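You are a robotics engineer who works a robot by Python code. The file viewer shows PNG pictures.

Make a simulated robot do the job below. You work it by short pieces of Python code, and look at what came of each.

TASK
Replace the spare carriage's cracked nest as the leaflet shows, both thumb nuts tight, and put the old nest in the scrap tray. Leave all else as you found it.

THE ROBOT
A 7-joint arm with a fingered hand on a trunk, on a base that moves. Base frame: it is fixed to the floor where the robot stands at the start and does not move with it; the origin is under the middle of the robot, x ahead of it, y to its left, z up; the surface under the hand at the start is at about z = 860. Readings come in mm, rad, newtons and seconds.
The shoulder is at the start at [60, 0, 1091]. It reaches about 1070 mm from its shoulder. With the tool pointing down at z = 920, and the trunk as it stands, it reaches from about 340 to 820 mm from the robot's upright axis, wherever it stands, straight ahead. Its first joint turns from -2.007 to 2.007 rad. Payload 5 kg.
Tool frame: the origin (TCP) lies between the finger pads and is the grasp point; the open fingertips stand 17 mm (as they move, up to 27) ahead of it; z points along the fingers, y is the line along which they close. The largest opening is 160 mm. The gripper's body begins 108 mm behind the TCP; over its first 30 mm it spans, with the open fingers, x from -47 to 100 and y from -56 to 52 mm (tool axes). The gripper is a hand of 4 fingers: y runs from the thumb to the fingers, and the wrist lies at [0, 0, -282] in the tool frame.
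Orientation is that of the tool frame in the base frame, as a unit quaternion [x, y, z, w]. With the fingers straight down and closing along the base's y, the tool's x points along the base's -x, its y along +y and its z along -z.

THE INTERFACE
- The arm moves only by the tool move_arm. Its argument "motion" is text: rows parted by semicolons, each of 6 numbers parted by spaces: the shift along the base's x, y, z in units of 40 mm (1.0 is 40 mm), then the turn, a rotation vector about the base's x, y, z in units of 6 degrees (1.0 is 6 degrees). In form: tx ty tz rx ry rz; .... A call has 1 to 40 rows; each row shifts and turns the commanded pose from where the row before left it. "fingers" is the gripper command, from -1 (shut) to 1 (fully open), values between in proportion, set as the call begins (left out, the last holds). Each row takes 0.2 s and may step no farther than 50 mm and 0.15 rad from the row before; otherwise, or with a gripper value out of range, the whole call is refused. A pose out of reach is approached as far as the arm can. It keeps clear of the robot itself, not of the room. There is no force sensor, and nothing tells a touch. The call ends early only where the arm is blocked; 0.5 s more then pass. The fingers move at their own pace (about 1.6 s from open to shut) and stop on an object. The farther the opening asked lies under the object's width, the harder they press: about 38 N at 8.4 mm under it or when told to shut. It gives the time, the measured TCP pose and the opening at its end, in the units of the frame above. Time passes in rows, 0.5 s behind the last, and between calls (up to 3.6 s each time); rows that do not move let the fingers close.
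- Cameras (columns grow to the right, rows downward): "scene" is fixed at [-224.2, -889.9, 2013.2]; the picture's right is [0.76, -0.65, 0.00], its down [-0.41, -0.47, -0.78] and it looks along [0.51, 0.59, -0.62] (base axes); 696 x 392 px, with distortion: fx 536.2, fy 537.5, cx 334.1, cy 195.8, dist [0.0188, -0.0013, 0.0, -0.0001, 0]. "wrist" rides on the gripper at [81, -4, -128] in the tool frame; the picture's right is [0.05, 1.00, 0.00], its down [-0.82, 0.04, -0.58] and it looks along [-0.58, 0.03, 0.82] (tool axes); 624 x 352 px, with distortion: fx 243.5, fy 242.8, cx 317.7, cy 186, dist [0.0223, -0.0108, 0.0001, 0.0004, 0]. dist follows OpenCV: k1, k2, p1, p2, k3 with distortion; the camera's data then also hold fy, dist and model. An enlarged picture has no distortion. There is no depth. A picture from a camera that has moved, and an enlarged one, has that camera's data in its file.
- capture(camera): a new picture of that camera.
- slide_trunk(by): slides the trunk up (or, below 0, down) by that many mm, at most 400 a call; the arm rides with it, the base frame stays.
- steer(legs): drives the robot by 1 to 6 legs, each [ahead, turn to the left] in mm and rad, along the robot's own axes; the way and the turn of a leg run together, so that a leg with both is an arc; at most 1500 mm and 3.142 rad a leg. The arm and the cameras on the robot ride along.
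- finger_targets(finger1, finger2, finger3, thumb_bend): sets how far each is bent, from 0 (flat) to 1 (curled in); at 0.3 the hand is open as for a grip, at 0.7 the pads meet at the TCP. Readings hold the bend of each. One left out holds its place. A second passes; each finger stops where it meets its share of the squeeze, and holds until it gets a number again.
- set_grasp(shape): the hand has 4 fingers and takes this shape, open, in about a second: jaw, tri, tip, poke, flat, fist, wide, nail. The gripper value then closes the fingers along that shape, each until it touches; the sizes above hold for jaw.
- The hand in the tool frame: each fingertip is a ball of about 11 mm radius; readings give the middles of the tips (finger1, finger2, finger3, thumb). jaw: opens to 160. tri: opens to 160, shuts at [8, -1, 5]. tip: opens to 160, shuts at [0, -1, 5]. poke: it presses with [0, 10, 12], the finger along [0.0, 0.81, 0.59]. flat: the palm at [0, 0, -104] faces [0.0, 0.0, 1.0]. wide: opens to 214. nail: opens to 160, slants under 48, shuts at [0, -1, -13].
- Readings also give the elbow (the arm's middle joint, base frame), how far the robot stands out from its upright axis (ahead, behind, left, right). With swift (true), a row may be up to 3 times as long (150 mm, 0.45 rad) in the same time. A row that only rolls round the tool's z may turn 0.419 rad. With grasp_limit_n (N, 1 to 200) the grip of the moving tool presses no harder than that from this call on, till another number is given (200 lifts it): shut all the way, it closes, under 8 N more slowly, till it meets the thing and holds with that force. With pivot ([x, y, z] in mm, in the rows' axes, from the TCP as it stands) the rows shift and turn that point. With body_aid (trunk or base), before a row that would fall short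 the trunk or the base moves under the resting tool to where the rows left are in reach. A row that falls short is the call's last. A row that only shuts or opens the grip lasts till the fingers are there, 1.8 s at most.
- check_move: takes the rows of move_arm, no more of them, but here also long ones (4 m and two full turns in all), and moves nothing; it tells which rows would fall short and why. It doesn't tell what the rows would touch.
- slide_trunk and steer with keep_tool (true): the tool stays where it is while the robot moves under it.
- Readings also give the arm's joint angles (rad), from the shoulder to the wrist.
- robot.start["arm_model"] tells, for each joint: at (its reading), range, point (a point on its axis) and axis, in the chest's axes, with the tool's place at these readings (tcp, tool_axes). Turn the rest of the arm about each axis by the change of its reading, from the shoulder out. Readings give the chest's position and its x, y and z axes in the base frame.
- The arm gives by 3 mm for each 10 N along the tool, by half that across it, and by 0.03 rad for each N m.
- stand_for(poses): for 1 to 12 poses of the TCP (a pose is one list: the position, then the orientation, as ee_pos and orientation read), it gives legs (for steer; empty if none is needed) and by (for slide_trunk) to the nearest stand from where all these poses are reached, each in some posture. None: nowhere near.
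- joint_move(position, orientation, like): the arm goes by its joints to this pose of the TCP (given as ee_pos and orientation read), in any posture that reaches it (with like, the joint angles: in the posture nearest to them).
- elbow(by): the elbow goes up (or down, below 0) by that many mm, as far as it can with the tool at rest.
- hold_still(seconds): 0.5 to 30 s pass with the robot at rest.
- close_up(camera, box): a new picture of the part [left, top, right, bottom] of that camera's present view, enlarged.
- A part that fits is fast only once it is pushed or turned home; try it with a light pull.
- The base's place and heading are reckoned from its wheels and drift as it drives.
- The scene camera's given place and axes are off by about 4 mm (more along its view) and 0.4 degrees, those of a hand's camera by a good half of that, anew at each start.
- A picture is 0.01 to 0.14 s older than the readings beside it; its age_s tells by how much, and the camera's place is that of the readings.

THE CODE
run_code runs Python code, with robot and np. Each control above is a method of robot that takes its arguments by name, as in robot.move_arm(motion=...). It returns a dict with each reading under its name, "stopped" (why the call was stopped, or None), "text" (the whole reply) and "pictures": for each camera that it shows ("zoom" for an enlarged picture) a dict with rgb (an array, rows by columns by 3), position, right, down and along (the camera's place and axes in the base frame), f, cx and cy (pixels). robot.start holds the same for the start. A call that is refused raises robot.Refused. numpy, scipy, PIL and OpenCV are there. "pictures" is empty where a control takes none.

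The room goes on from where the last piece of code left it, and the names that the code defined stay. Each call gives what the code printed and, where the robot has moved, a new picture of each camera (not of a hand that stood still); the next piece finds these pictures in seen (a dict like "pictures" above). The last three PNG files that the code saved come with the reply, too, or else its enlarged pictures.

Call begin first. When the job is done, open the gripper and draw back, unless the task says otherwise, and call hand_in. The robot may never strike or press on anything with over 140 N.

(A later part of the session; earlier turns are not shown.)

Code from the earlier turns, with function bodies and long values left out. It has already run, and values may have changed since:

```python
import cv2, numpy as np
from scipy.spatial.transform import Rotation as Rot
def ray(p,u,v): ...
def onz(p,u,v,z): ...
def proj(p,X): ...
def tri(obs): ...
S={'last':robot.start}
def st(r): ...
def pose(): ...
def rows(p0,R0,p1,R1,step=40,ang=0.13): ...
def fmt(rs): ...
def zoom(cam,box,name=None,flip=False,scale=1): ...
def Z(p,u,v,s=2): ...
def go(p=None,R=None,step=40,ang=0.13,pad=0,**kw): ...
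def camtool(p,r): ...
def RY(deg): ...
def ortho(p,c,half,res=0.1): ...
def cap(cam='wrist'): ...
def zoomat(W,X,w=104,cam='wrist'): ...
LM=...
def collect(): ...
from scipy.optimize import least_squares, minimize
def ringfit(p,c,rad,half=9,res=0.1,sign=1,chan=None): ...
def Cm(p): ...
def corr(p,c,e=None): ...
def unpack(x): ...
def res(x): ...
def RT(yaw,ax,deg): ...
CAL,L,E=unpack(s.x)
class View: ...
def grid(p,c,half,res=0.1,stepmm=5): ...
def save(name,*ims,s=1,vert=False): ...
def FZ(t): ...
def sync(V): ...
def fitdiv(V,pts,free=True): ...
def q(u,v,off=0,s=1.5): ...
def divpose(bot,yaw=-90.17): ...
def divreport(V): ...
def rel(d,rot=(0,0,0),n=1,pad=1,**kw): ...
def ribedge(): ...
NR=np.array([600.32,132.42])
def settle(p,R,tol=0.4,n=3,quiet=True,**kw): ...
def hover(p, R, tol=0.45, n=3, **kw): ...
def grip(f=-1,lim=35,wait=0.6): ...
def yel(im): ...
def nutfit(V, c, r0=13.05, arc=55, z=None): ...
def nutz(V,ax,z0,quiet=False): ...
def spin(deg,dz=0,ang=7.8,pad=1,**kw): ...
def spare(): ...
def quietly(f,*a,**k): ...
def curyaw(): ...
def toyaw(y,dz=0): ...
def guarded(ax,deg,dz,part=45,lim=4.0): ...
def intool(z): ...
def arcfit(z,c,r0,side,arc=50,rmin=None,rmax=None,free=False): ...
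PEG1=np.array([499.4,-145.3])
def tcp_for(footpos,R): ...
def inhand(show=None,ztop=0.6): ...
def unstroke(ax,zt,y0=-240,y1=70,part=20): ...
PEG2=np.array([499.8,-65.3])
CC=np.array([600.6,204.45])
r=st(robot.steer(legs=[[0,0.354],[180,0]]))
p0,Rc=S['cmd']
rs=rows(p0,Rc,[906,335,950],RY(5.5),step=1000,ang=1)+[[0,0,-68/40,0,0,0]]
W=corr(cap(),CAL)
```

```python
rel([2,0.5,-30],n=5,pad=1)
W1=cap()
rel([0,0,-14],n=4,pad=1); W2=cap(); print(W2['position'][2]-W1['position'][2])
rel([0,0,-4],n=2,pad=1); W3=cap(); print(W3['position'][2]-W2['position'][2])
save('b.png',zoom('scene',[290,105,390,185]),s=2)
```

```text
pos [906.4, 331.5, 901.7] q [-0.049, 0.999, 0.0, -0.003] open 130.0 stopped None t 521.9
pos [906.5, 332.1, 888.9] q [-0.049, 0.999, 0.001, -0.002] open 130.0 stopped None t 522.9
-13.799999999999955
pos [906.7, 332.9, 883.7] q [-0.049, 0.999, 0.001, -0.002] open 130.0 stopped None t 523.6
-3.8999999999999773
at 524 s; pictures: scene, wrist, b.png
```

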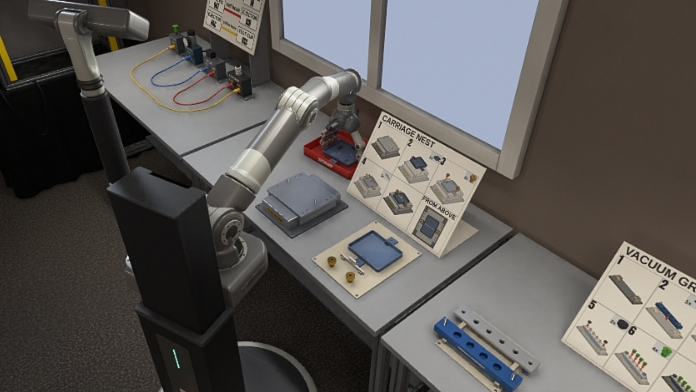

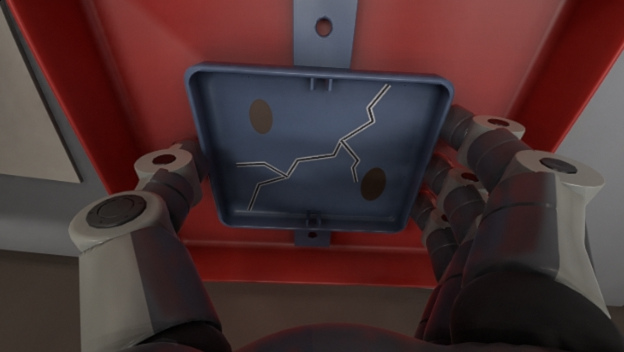

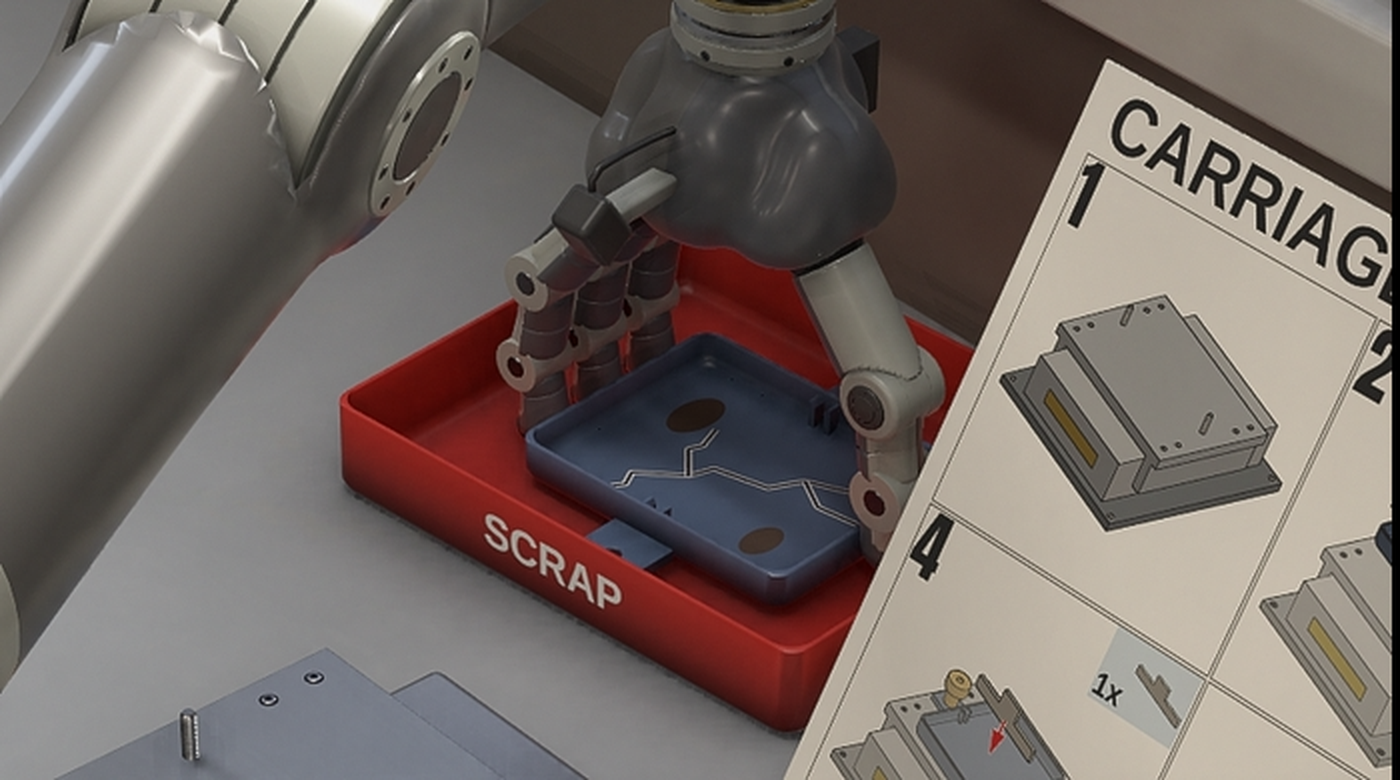

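```python
rel([0,0,-2.5],n=2,pad=1); W4=cap(); print(W4['position'][2]-W3['position'][2])
r=st(robot.move_arm(motion='0 0 0 0 0 0',fingers=0.88)); print(r['fingertips'])
rel([0,0,40],n=6,pad=0)
rel([0,0,70],n=3,pad=0)
go([800,350,1030],step=25,pad=1)
save('b.png',zoom('scene',[290,105,390,185]),s=2)
```

```text
pos [906.5, 331.6, 881.7] q [-0.049, 0.999, 0.001, -0.002] open 130.0 stopped None t 524.3
-2.2999999999999545
pos [906.5, 331.6, 882.0] q [-0.049, 0.999, 0.001, -0.002] open 149.8 stopped None t 525.5
[[29.7, 86.6, 5.9], [0.3, 85.3, 5.4], [-30.4, 85.3, 7.2], [0.3, -87.8, 3.9]]
pos [906.8, 332.2, 921.5] q [-0.049, 0.999, 0.001, -0.002] open 150.3 stopped None t 527.2
pos [906.8, 332.4, 991.5] q [-0.049, 0.999, 0.002, 0.0] open 150.3 stopped None t 528.3
pos [797.8, 348.7, 1032.6] q [-0.049, 0.999, 0.002, 0.0] open 150.3 stopped None t 529.9
at 530 s; pictures: scene, wrist, b.png
```

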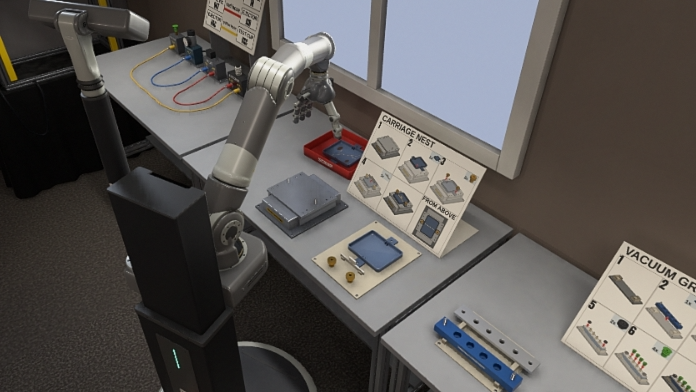

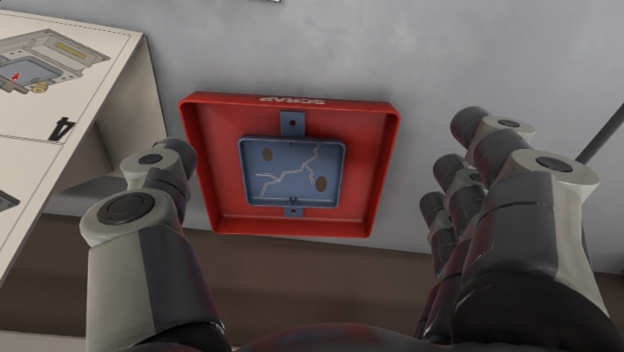

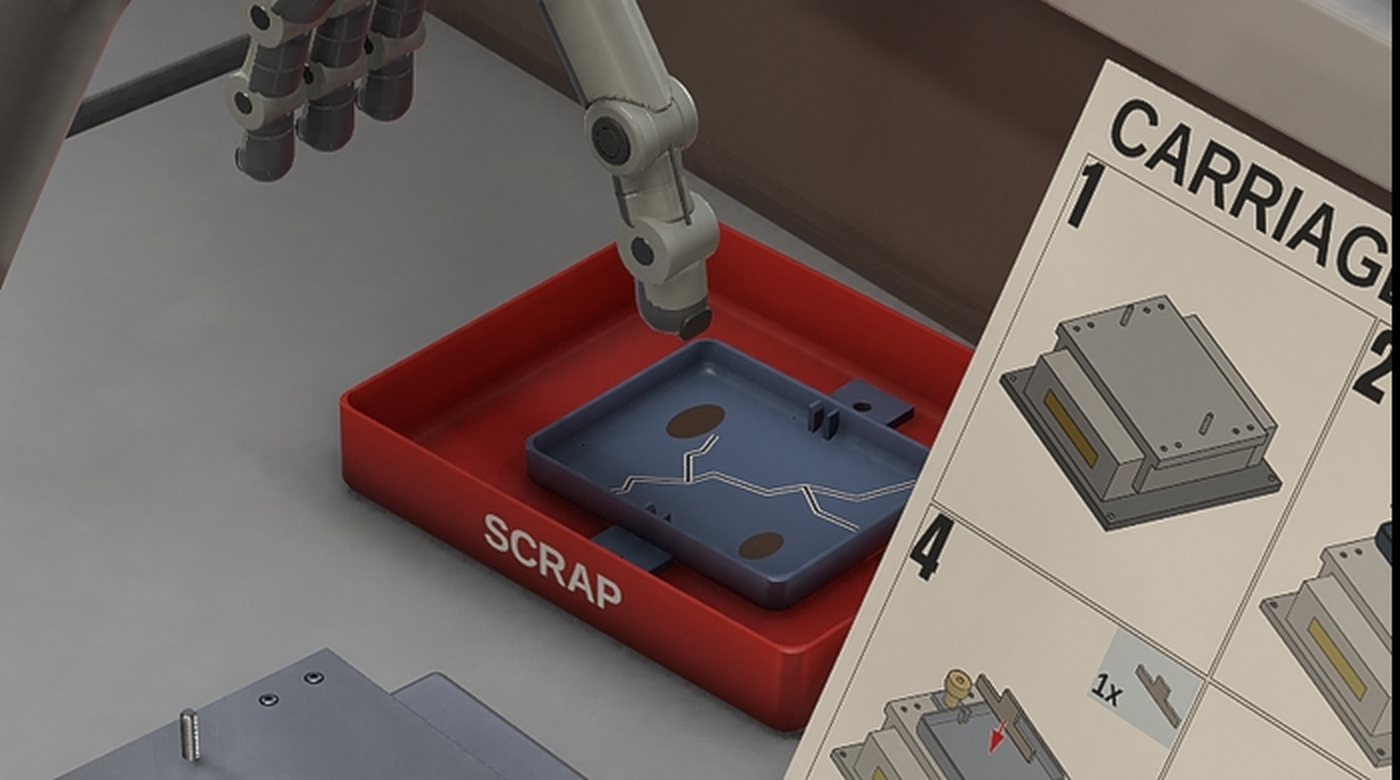

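```python
go([660,400,1060],step=30,fingers=1)
r=st(robot.steer(legs=[[-177,0],[0,-0.35]])); print(r['robot x, y, heading'],r['chest position'],r['chest axes'])
S['cmd']=pose()
REG=[]
def regview():
    W=corr(cap(),CAL); line=[]
    for k,X in LM.items():
        if np.linalg.norm(X-W['position'])>380: continue
        z=zoomat(W,X)
        if z is None: continue
        z=corr(z,CAL); Xf,sc,im,rad=ringfit(z,X,3.45 if k[0]!='c' else 3.9,half=13)
        if sc>0.95: REG.append((len(REGW),k,z,proj(z,Xf))); line.append('%s(%.1f,%.1f)'%(k,*(Xf-X)[:2]))
    REGW.append(W); print(' '.join(line))
REGW=[]
for p,y in [([570,200,1030],0),([600,240,1020],-60),([600,230,1020],-110),([620,200,1030],-170),([600,60,1040],-90),([600,-70,1000],-90),([600,-100,1000],-140),([530,-100,990],0),([560,40,1060],0)]:
    quietly(go,p,RY(y),pad=2); regview()
```

```text
pos [658.6, 399.3, 1062.4] q [-0.049, 0.999, 0.001, 0.0] open 160.1 stopped None t 531.5
pos [579.0, 155.0, 1062.7] q [0.121, 0.993, 0.002, -0.001] open 160.1 stopped None t 534.2
[0.9, 1.4, 0.009] [3.3, 0.7, 1090.5] [[1.0, 0.0093, -0.0001], [-0.0093, 1.0, -0.0003], [0.0001, 0.0003, 1.0]]
R1(1.3,-1.5) R2(1.3,-1.6) R3(1.7,-1.8) R4(1.8,-1.9) L1(1.7,-0.9) L2(1.9,-0.9) L3(2.3,-1.1) L4(2.5,-1.1)
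R1(2.1,-1.1) R2(2.2,-1.2) R3(2.7,-1.4) R4(2.8,-1.4) L1(2.4,-0.2) L2(2.5,-0.3) L3(2.9,-0.3) L4(3.0,-0.4)
R1(2.0,0.6) R2(2.0,0.4) R3(2.2,0.1) R4(2.2,0.1) L1(2.2,0.6) L2(2.2,0.6) L3(2.5,0.5) L4(2.5,0.4)
R1(1.7,-0.5) R2(1.7,-0.5) R3(1.8,-0.5) R4(1.9,-0.5) L1(1.8,-0.2) L2(1.8,-0.2) L3(1.8,-0.2) L4(1.8,-0.2) c4(2.1,-0.8)
R1(1.0,-0.3) R2(1.1,-0.3) R3(1.4,-0.4) R4(1.5,-0.4) c2(0.7,-0.6) c4(1.3,-0.8)
c1(0.6,-0.4) c2(1.0,0.1) c3(1.0,-0.6) c4(1.5,-0.4)
c1(1.8,-2.3) c2(1.9,-1.9) c3(2.2,-2.3)
R1(1.5,0.4) c1(0.7,-0.2) c2(1.1,0.2)
R1(1.8,0.7) R2(1.8,0.7) R3(1.9,0.6) R4(1.9,0.6) L1(2.0,0.7) L2(2.0,0.7)
at 554 s; pictures: scene, wrist, 1872_zoom.png, 1873_zoom.png, 1874_zoom.png
```

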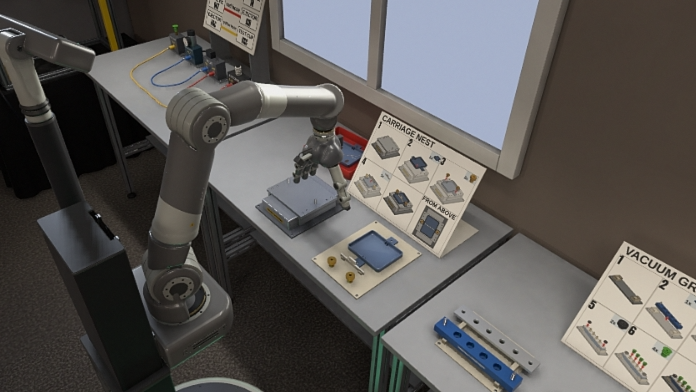

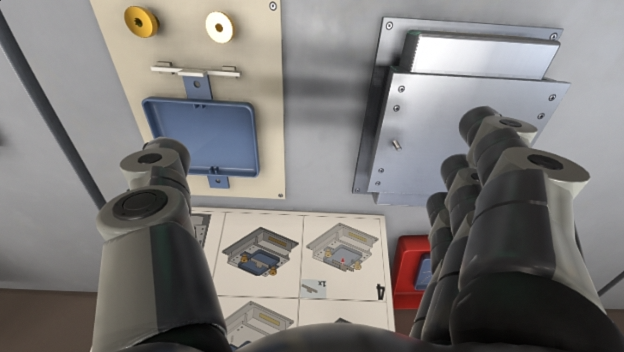

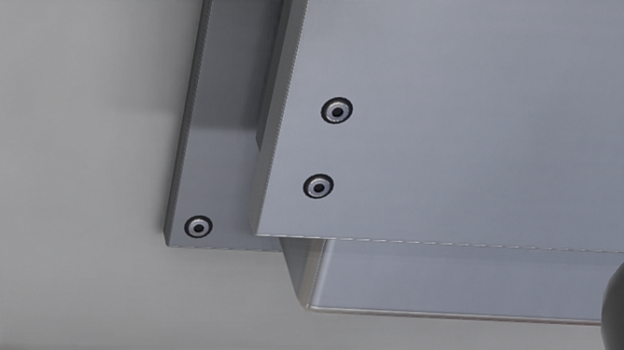

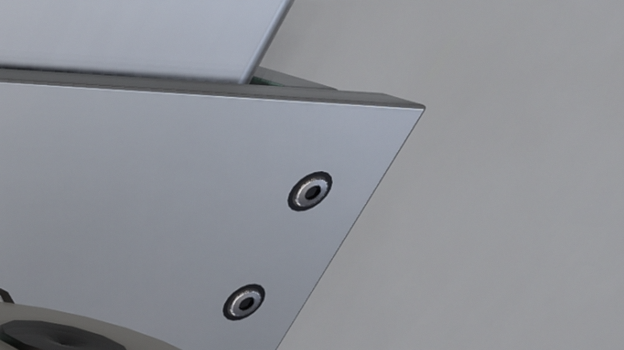

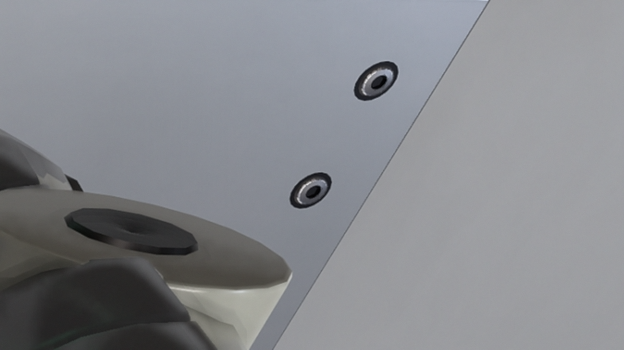

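```python
C0=np.array([600,50,0.])
def Tw(X,t):
    X=np.array(X,float); n=len(X); X3=np.r_[X,0] if n==2 else X
    return (Rot.from_euler('z',t[3]*1e-3).apply(X3-C0)+C0+t[:3])[:n]
def f(x):
    E=x[4:].reshape(-1,6); out=[]
    for i,k,z,uv in REG:
        out+=list((proj(corr(z,np.zeros(6),E[i]*[1,1,1,1e-3,1e-3,1e-3]),Tw(LM[k],x[:4]))-uv)/0.6)
    return np.r_[out,(E/[.45,.45,.45,.9,.9,.9]).ravel()]
s2=least_squares(f,np.zeros(4+6*len(REGW)),loss='soft_l1',f_scale=2); t=s2.x[:4]; print(t)
for k in LM: LM[k]=Tw(LM[k],t)
NR,NL,PEG1,PEG2,CC=[Tw(x,t) for x in (NR,np.array([600.75,276.42]),PEG1,PEG2,CC)]
SLOT=Tw([544.35,-105.2],t); NN=Tw([632.85,-110.25],t); DYAW=np.degrees(t[3]*1e-3); print(NR,NL,PEG1,PEG2,SLOT,NN,DYAW)
go([*NN,1000],RY(-0.2+DYAW))
V=hover([*NN,930],RY(-0.2+DYAW),tol=0.5)
save('a.png',grid(V.at([*NN,875],300),[*NN,869.3],(95,85),0.15,10))
```

```text
[ 1.58 -0.25  0.62 -1.47]
[602.02 132.17] [602.66 276.17] [ 500.69 -145.4 ] [501.21 -65.4 ] [ 545.7  -105.36] [ 634.19 -110.54] -0.08435691962535881
pos [633.6, -112.3, 998.4] q [0.005, 1.0, -0.001, 0.001] open 160.1 stopped None t 555.5
pos [632.4, -109.0, 929.6] q [0.004, 1.0, -0.001, 0.0] open 160.1 stopped None t 556.5
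pos [634.0, -110.3, 928.7] q [0.004, 1.0, -0.001, 0.0] open 160.1 stopped None t 557.1
hover [ 634.56 -110.63  929.9 ] err [ 0.36 -0.09 -0.1 ] tilt [-0.83 -1.47]
at 557 s; pictures: scene, wrist, a.png
```

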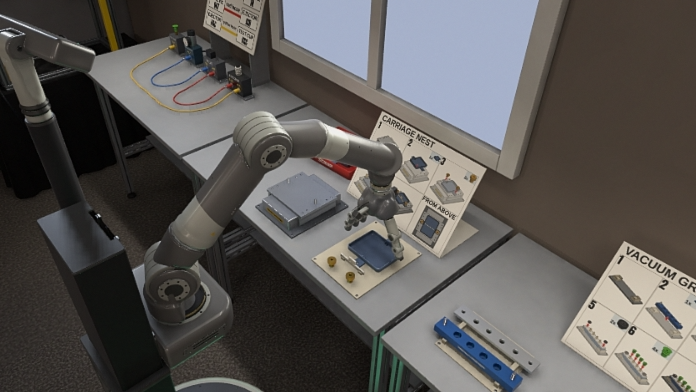

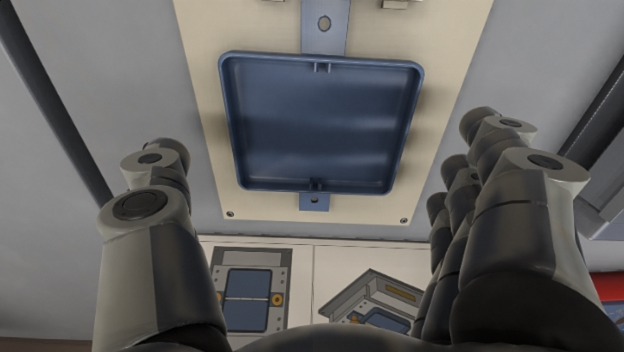

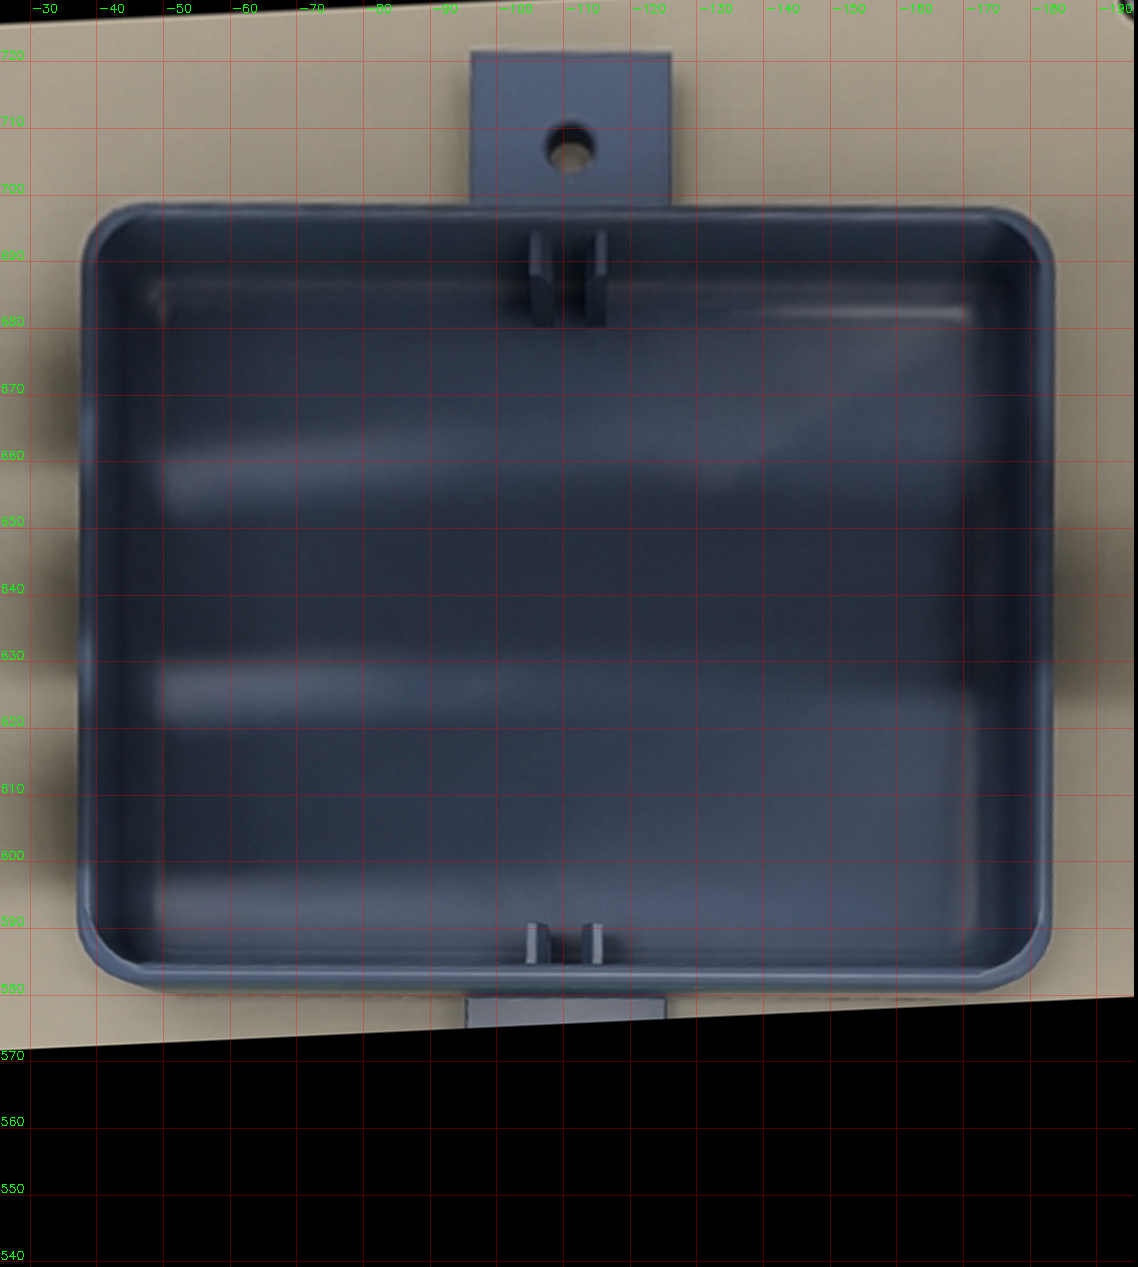

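```python
DZ=t[2]
rel([0,0,-35],n=5,pad=1); V=View()
rel([NN[0]+0.3-V.p[0],NN[1]-V.p[1],885.3-V.p[2]],n=3,pad=1); V=View()
grip(lim=18,wait=0.8)
V=View(); W0=V.W
save('b.png',zoom('scene',[325,205,425,285]),s=2)
```

```text
pos [634.5, -111.9, 894.0] q [0.004, 1.0, -0.001, 0.0] open 160.1 stopped None t 558.5
view: marks ['c3', 'c4'] tcp [ 635.77 -111.65  894.44] tilt(mrad) [ 0.26 -0.92] yaw -0.32
pos [633.4, -109.8, 884.6] q [0.004, 1.0, -0.001, 0.0] open 160.1 stopped None t 559.4
view: marks ['c3', 'c4'] tcp [ 633.82 -109.99  885.21] tilt(mrad) [-2.09 -0.75] yaw -0.39
pos [633.4, -109.7, 884.8] q [0.004, 1.0, -0.001, 0.0] open 127.4 stopped None t 562.3
  tips [[30.2, 72.3, 5.4], [0.2, 74.2, 6.0], [-30.2, 73.0, 5.8], [0.1, -79.6, 4.8]]
view: marks ['c3', 'c4'] tcp [ 633.91 -109.91  885.37] tilt(mrad) [-1.89 -1.55] yaw -0.38
at 562 s; pictures: scene, wrist, b.png
```

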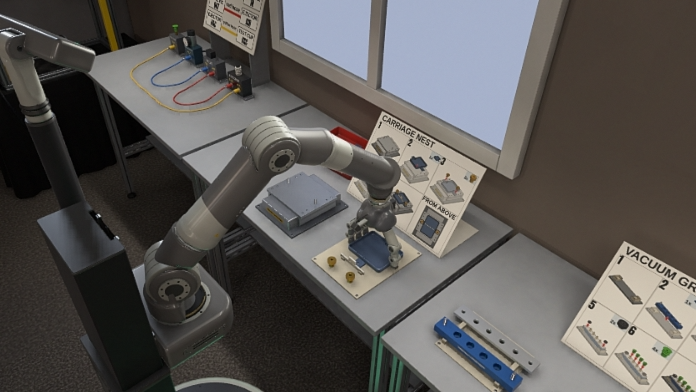

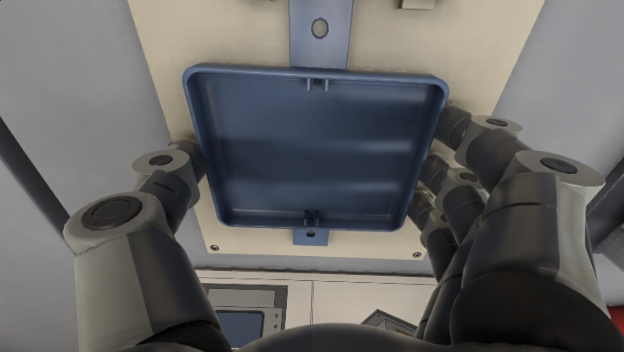

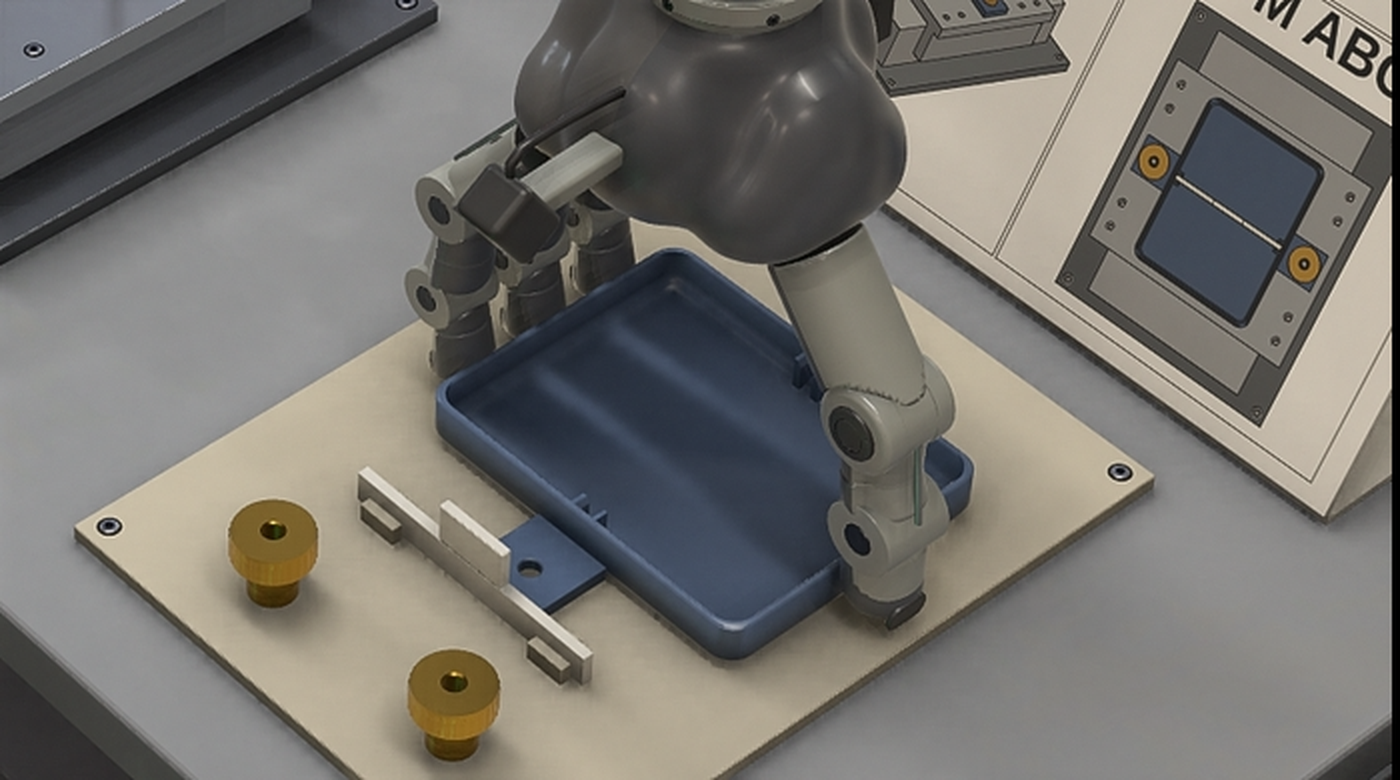

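```python
rel([2.5,0,2.5],n=2,pad=0); rel([2.5,0,6],n=3,pad=1); print(S['last']['fingertips'])
W1=cap()
rel([0,0,30],n=4,pad=1); print(S['last']['fingertips'])
V=View()
save('b.png',zoom('scene',[325,195,425,285]),s=2)
```

```text
pos [635.2, -110.5, 886.9] q [0.004, 1.0, -0.001, 0.0] open 127.4 stopped None t 562.9
pos [637.9, -110.5, 893.1] q [0.004, 1.0, -0.001, 0.0] open 127.4 stopped None t 563.8
[[30.2, 72.3, 5.4], [0.2, 74.2, 6.0], [-30.2, 73.0, 5.8], [0.1, -79.6, 4.8]]
pos [639.0, -108.9, 924.2] q [0.004, 1.0, -0.001, 0.001] open 127.4 stopped None t 565.0
[[30.2, 72.3, 5.4], [0.2, 74.2, 6.0], [-30.2, 73.0, 5.8], [0.1, -79.6, 4.8]]
view: marks [] tcp [ 638.08 -109.25  924.78] tilt(mrad) [ 0.3  -0.85] yaw -0.25
at 565 s; pictures: scene, wrist, b.png
```

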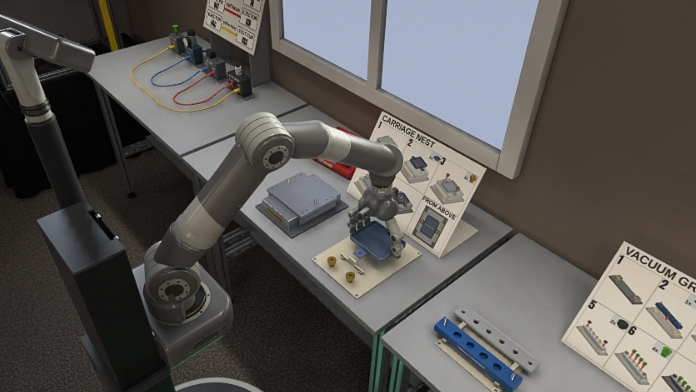

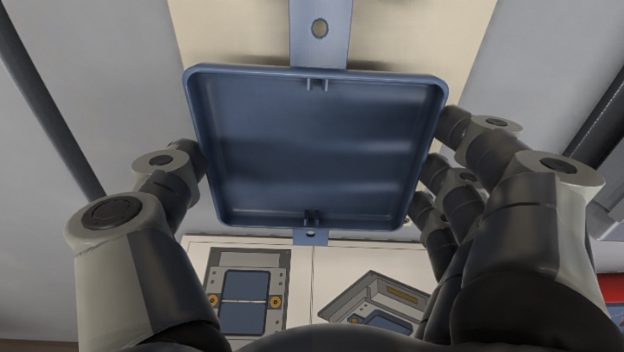

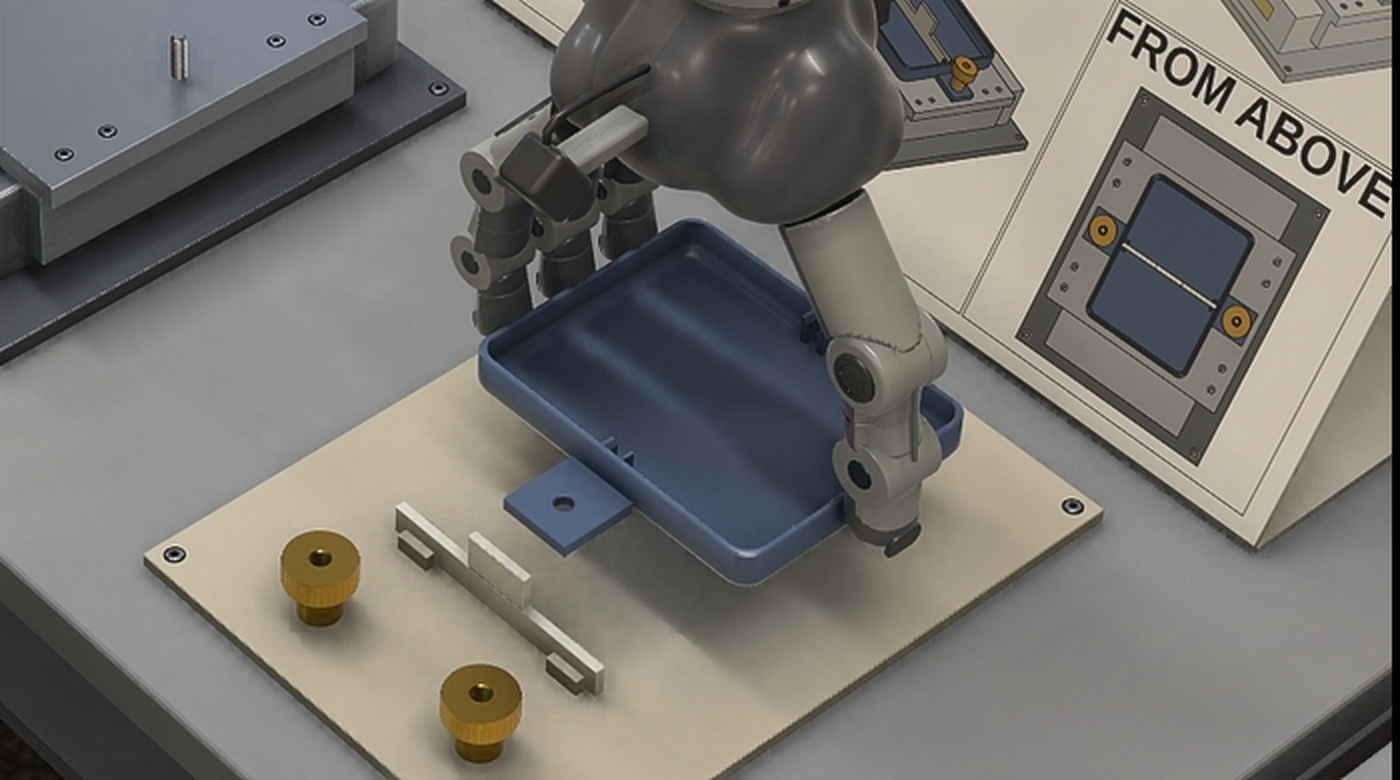

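```python
sync(V)
go([620,-100,1010],step=20)
go([602,150,1010],RY(-90.24),step=25,ang=0.1)
go([*CC,1000],pad=1)
def holes(show=False,ze=-15.5):
    zn=intool(zoom('wrist',[275,0,365,52])); zf=intool(zoom('wrist',[270,212,352,258]))
    out=[];ims=[]
    for z,c in [(zn,[-72,-2.5,ze]),(zf,[72,-2.5,ze])]:
        ims.append(grid(z,c,17,0.05,2))
    return zn,zf,ims
zn,zf,ims=holes(); save('a.png',*ims)
```

```text
pos [620.6, -100.9, 1009.1] q [0.004, 1.0, -0.001, 0.001] open 127.3 stopped None t 566.5
pos [602.8, 147.9, 1009.3] q [0.708, 0.707, 0.002, 0.001] open 126.9 stopped None t 570.2
pos [602.9, 202.5, 999.3] q [0.707, 0.707, -0.001, 0.001] open 126.9 stopped None t 571.3
at 571 s; pictures: scene, wrist, a.png
```

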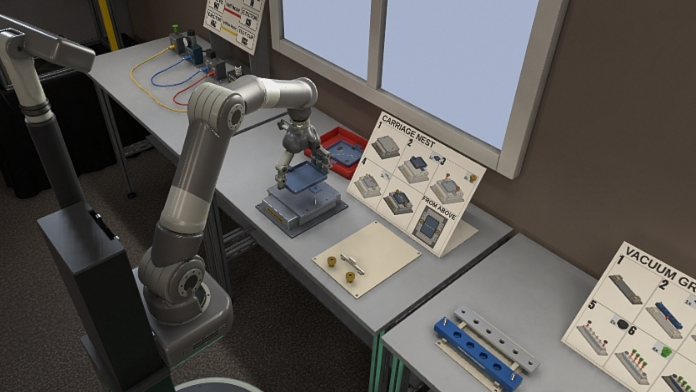

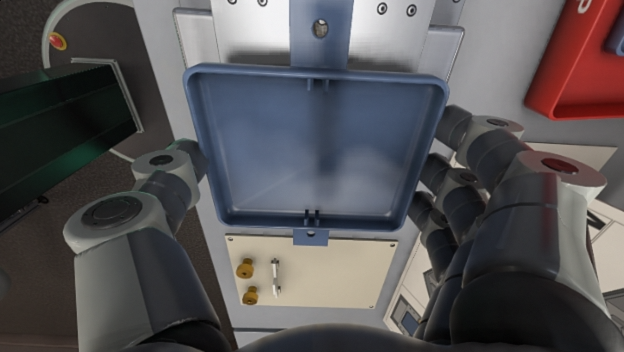

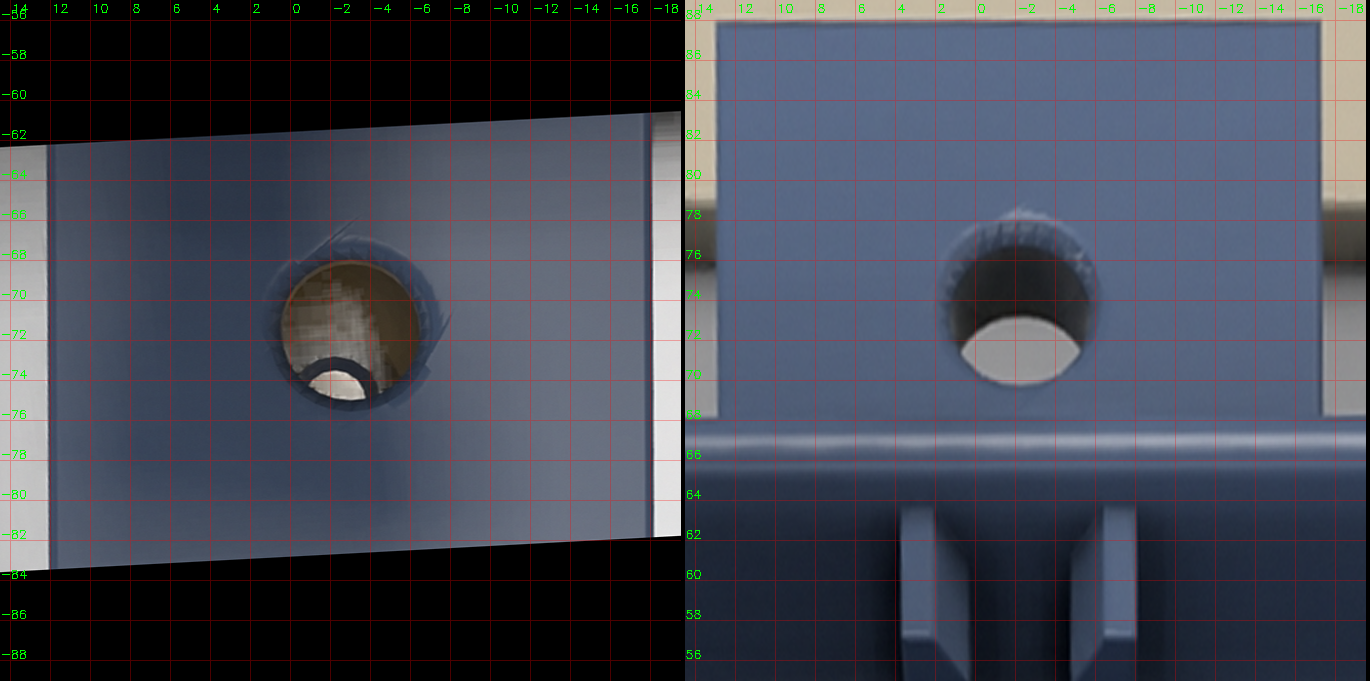

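```python
HN=np.array([71.15,-3.0,19.3]); HF=np.array([-72.85,-2.25,18.5])   # hole mouths, underside
def nestpose(zb):
    ex=(HN-HF)/np.linalg.norm(HN-HF); ez=np.array([0,0,1.])-ex*ex[2]; ez/=np.linalg.norm(ez); A=np.c_[ex,np.cross(ez,ex),ez]
    bx=np.r_[NL-NR,0]; bx/=np.linalg.norm(bx); bz=np.array([0,0,-1.]); B=np.c_[bx,np.cross(bz,bx),bz]
    R=Rot.from_matrix(B@A.T); return np.r_[(NL+NR)/2,zb]-R.apply((HN+HF)/2),R
def nrep(V):
    a=V.base(HN)-np.r_[NL,0]; b=V.base(HF)-np.r_[NR,0]; print('L hole',a,'R hole',b); return a,b
p,R=nestpose(952)
V=hover(p,R,tol=0.5); nrep(V)
p,R=nestpose(944.5)
V=hover(p,R,tol=0.4); nrep(V); V=View(); nrep(V)
zn,zf,ims=holes(); save('a.png',*ims)
save('b.png',zoom('scene',[265,160,345,215]),s=2)
```

```text
pos [606.3, 202.8, 969.5] q [0.711, 0.703, 0.003, 0.0] open 126.9 stopped None t 572.4
pos [602.7, 204.9, 970.4] q [0.711, 0.703, -0.001, -0.004] open 126.9 stopped None t 573.0
pos [603.7, 205.0, 970.6] q [0.711, 0.703, 0.002, -0.004] open 126.9 stopped None t 573.7
pos [603.8, 205.3, 970.2] q [0.71, 0.704, 0.004, 0.001] open 126.9 stopped None t 574.4
hover [605.05 204.67 970.98] err [ 0.07 -0.23  0.07] tilt [4.74 4.67]
L hole [  0.18  -0.24 952.  ] R hole [  0.14  -0.24 952.12]
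pos [604.2, 203.6, 963.1] q [0.71, 0.704, 0.004, 0.001] open 126.9 stopped None t 575.2
pos [604.8, 206.4, 964.0] q [0.71, 0.704, 0.004, 0.001] open 126.9 stopped None t 575.8
pos [605.5, 203.6, 962.1] q [0.711, 0.703, -0.002, -0.004] open 126.9 stopped None t 576.6
pos [602.9, 206.4, 963.3] q [0.71, 0.704, 0.002, -0.001] open 126.9 stopped None t 577.4
hover [604.05 205.39 963.81] err [-0.93  0.5   0.4 ] tilt [1.69 6.65]
L hole [ -0.8    0.53 944.98] R hole [ -0.99   0.52 944.82]
view: marks ['L3', 'L4'] tcp [604.05 205.39 963.79] tilt(mrad) [1.68 6.65] yaw -90.63
L hole [ -0.8    0.53 944.96] R hole [ -0.99   0.53 944.8 ]
at 577 s; pictures: scene, wrist, a.png, b.png
```

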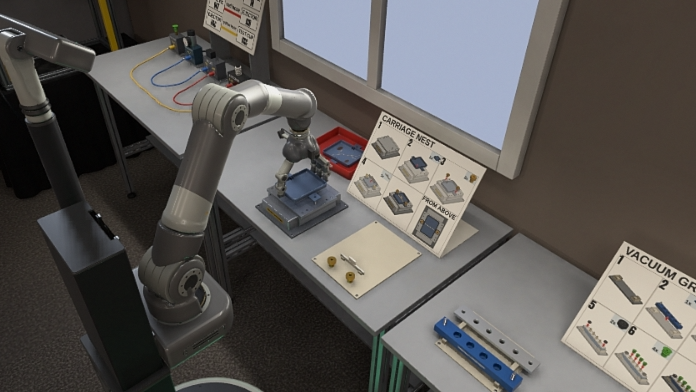

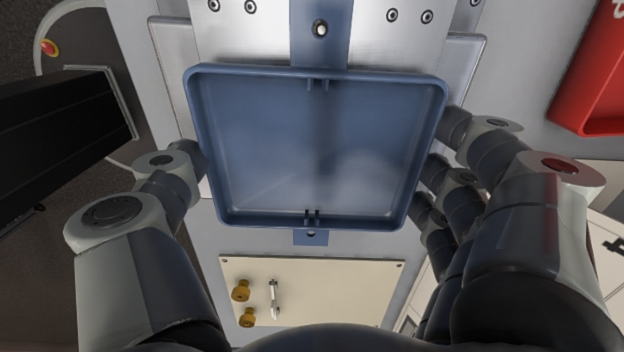

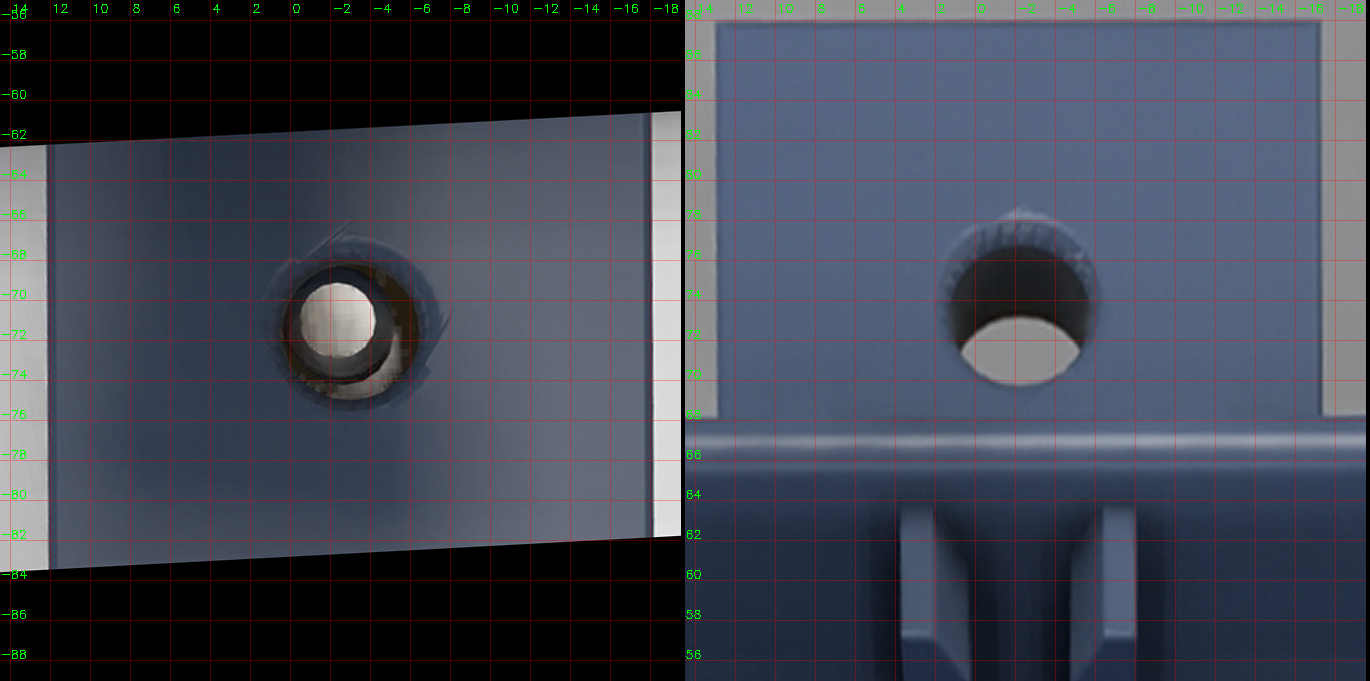

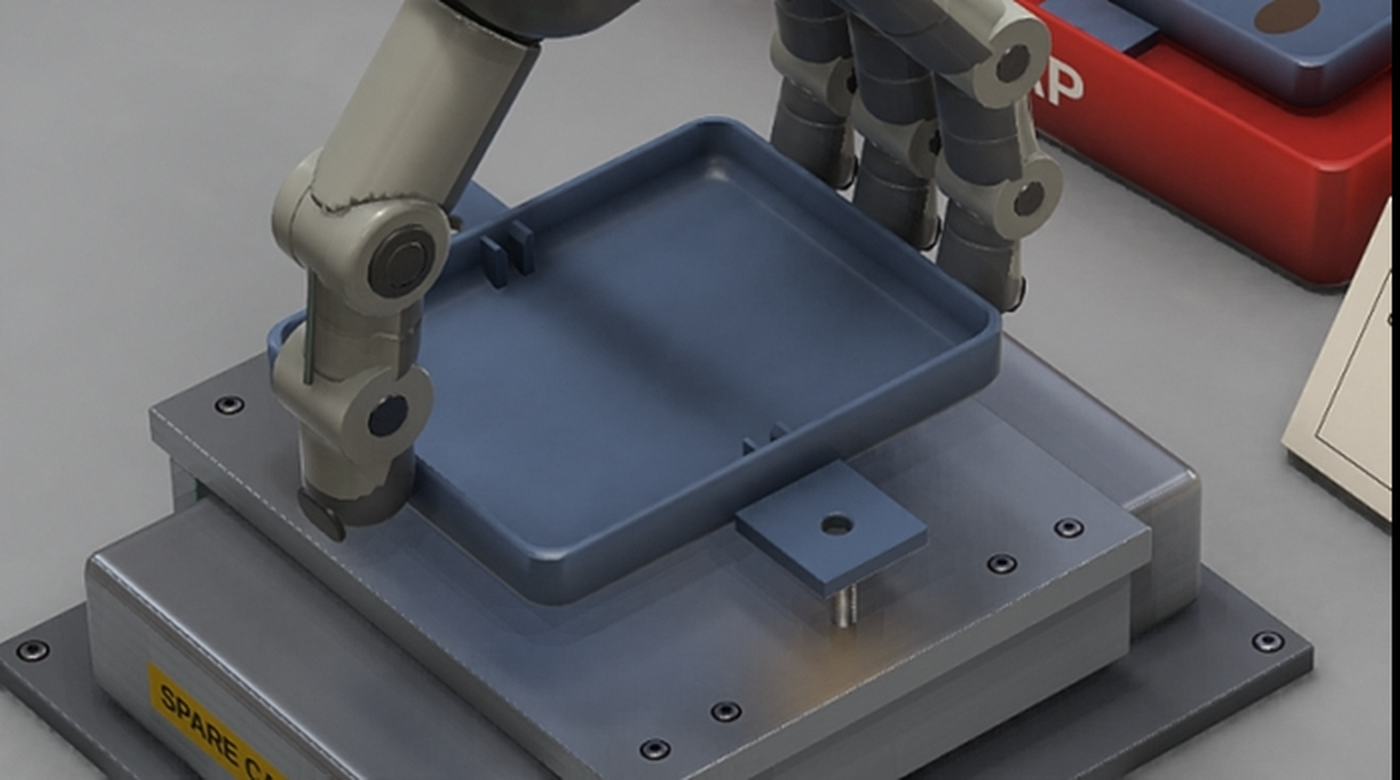

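```python
def trim(errf,tol=0.35,n=5,gain=0.7):
    for i in range(n+1):
        V=View(quiet=True); e=errf(V)
        if np.abs(e).max()<tol or i==n: break
        assert np.abs(e).max()<4
        quietly(rel,[-gain*e[0],-gain*e[1],0],pad=2)
    print('trim',i,e,'tcp',V.p); return V
nerr=lambda V:((V.base(HN)[:2]-NL)+(V.base(HF)[:2]-NR))/2
V=trim(nerr); nrep(V)
rel([0,0,-2.5],n=2,pad=1); V=trim(nerr,tol=0.5); nrep(V)
rel([0,0,-5],n=4,pad=1); V=View(); nrep(V)
zn,zf,ims=holes(); save('a.png',*ims)
save('b.png',zoom('scene',[265,160,345,215]),s=2)
```

```text
trim 1 [-0.21 -0.06] tcp [604.72 204.85 965.07]
L hole [ -0.23  -0.06 946.07] R hole [ -0.19  -0.06 946.24]
pos [602.4, 205.4, 961.5] q [0.71, 0.704, 0.002, -0.001] open 126.9 stopped None t 578.7
trim 0 [0.39 0.38] tcp [605.36 205.3  961.76]
L hole [  0.43   0.38 942.74] R hole [  0.36   0.38 942.97]
pos [602.9, 204.9, 957.6] q [0.71, 0.704, 0.002, -0.001] open 126.9 stopped None t 579.8
view: marks ['L3', 'L4'] tcp [604.71 205.01 957.63] tilt(mrad) [2.03 4.87] yaw -90.55
L hole [ -0.23   0.1  938.67] R hole [ -0.23   0.1  938.77]
at 580 s; pictures: scene, wrist, a.png, b.png
```

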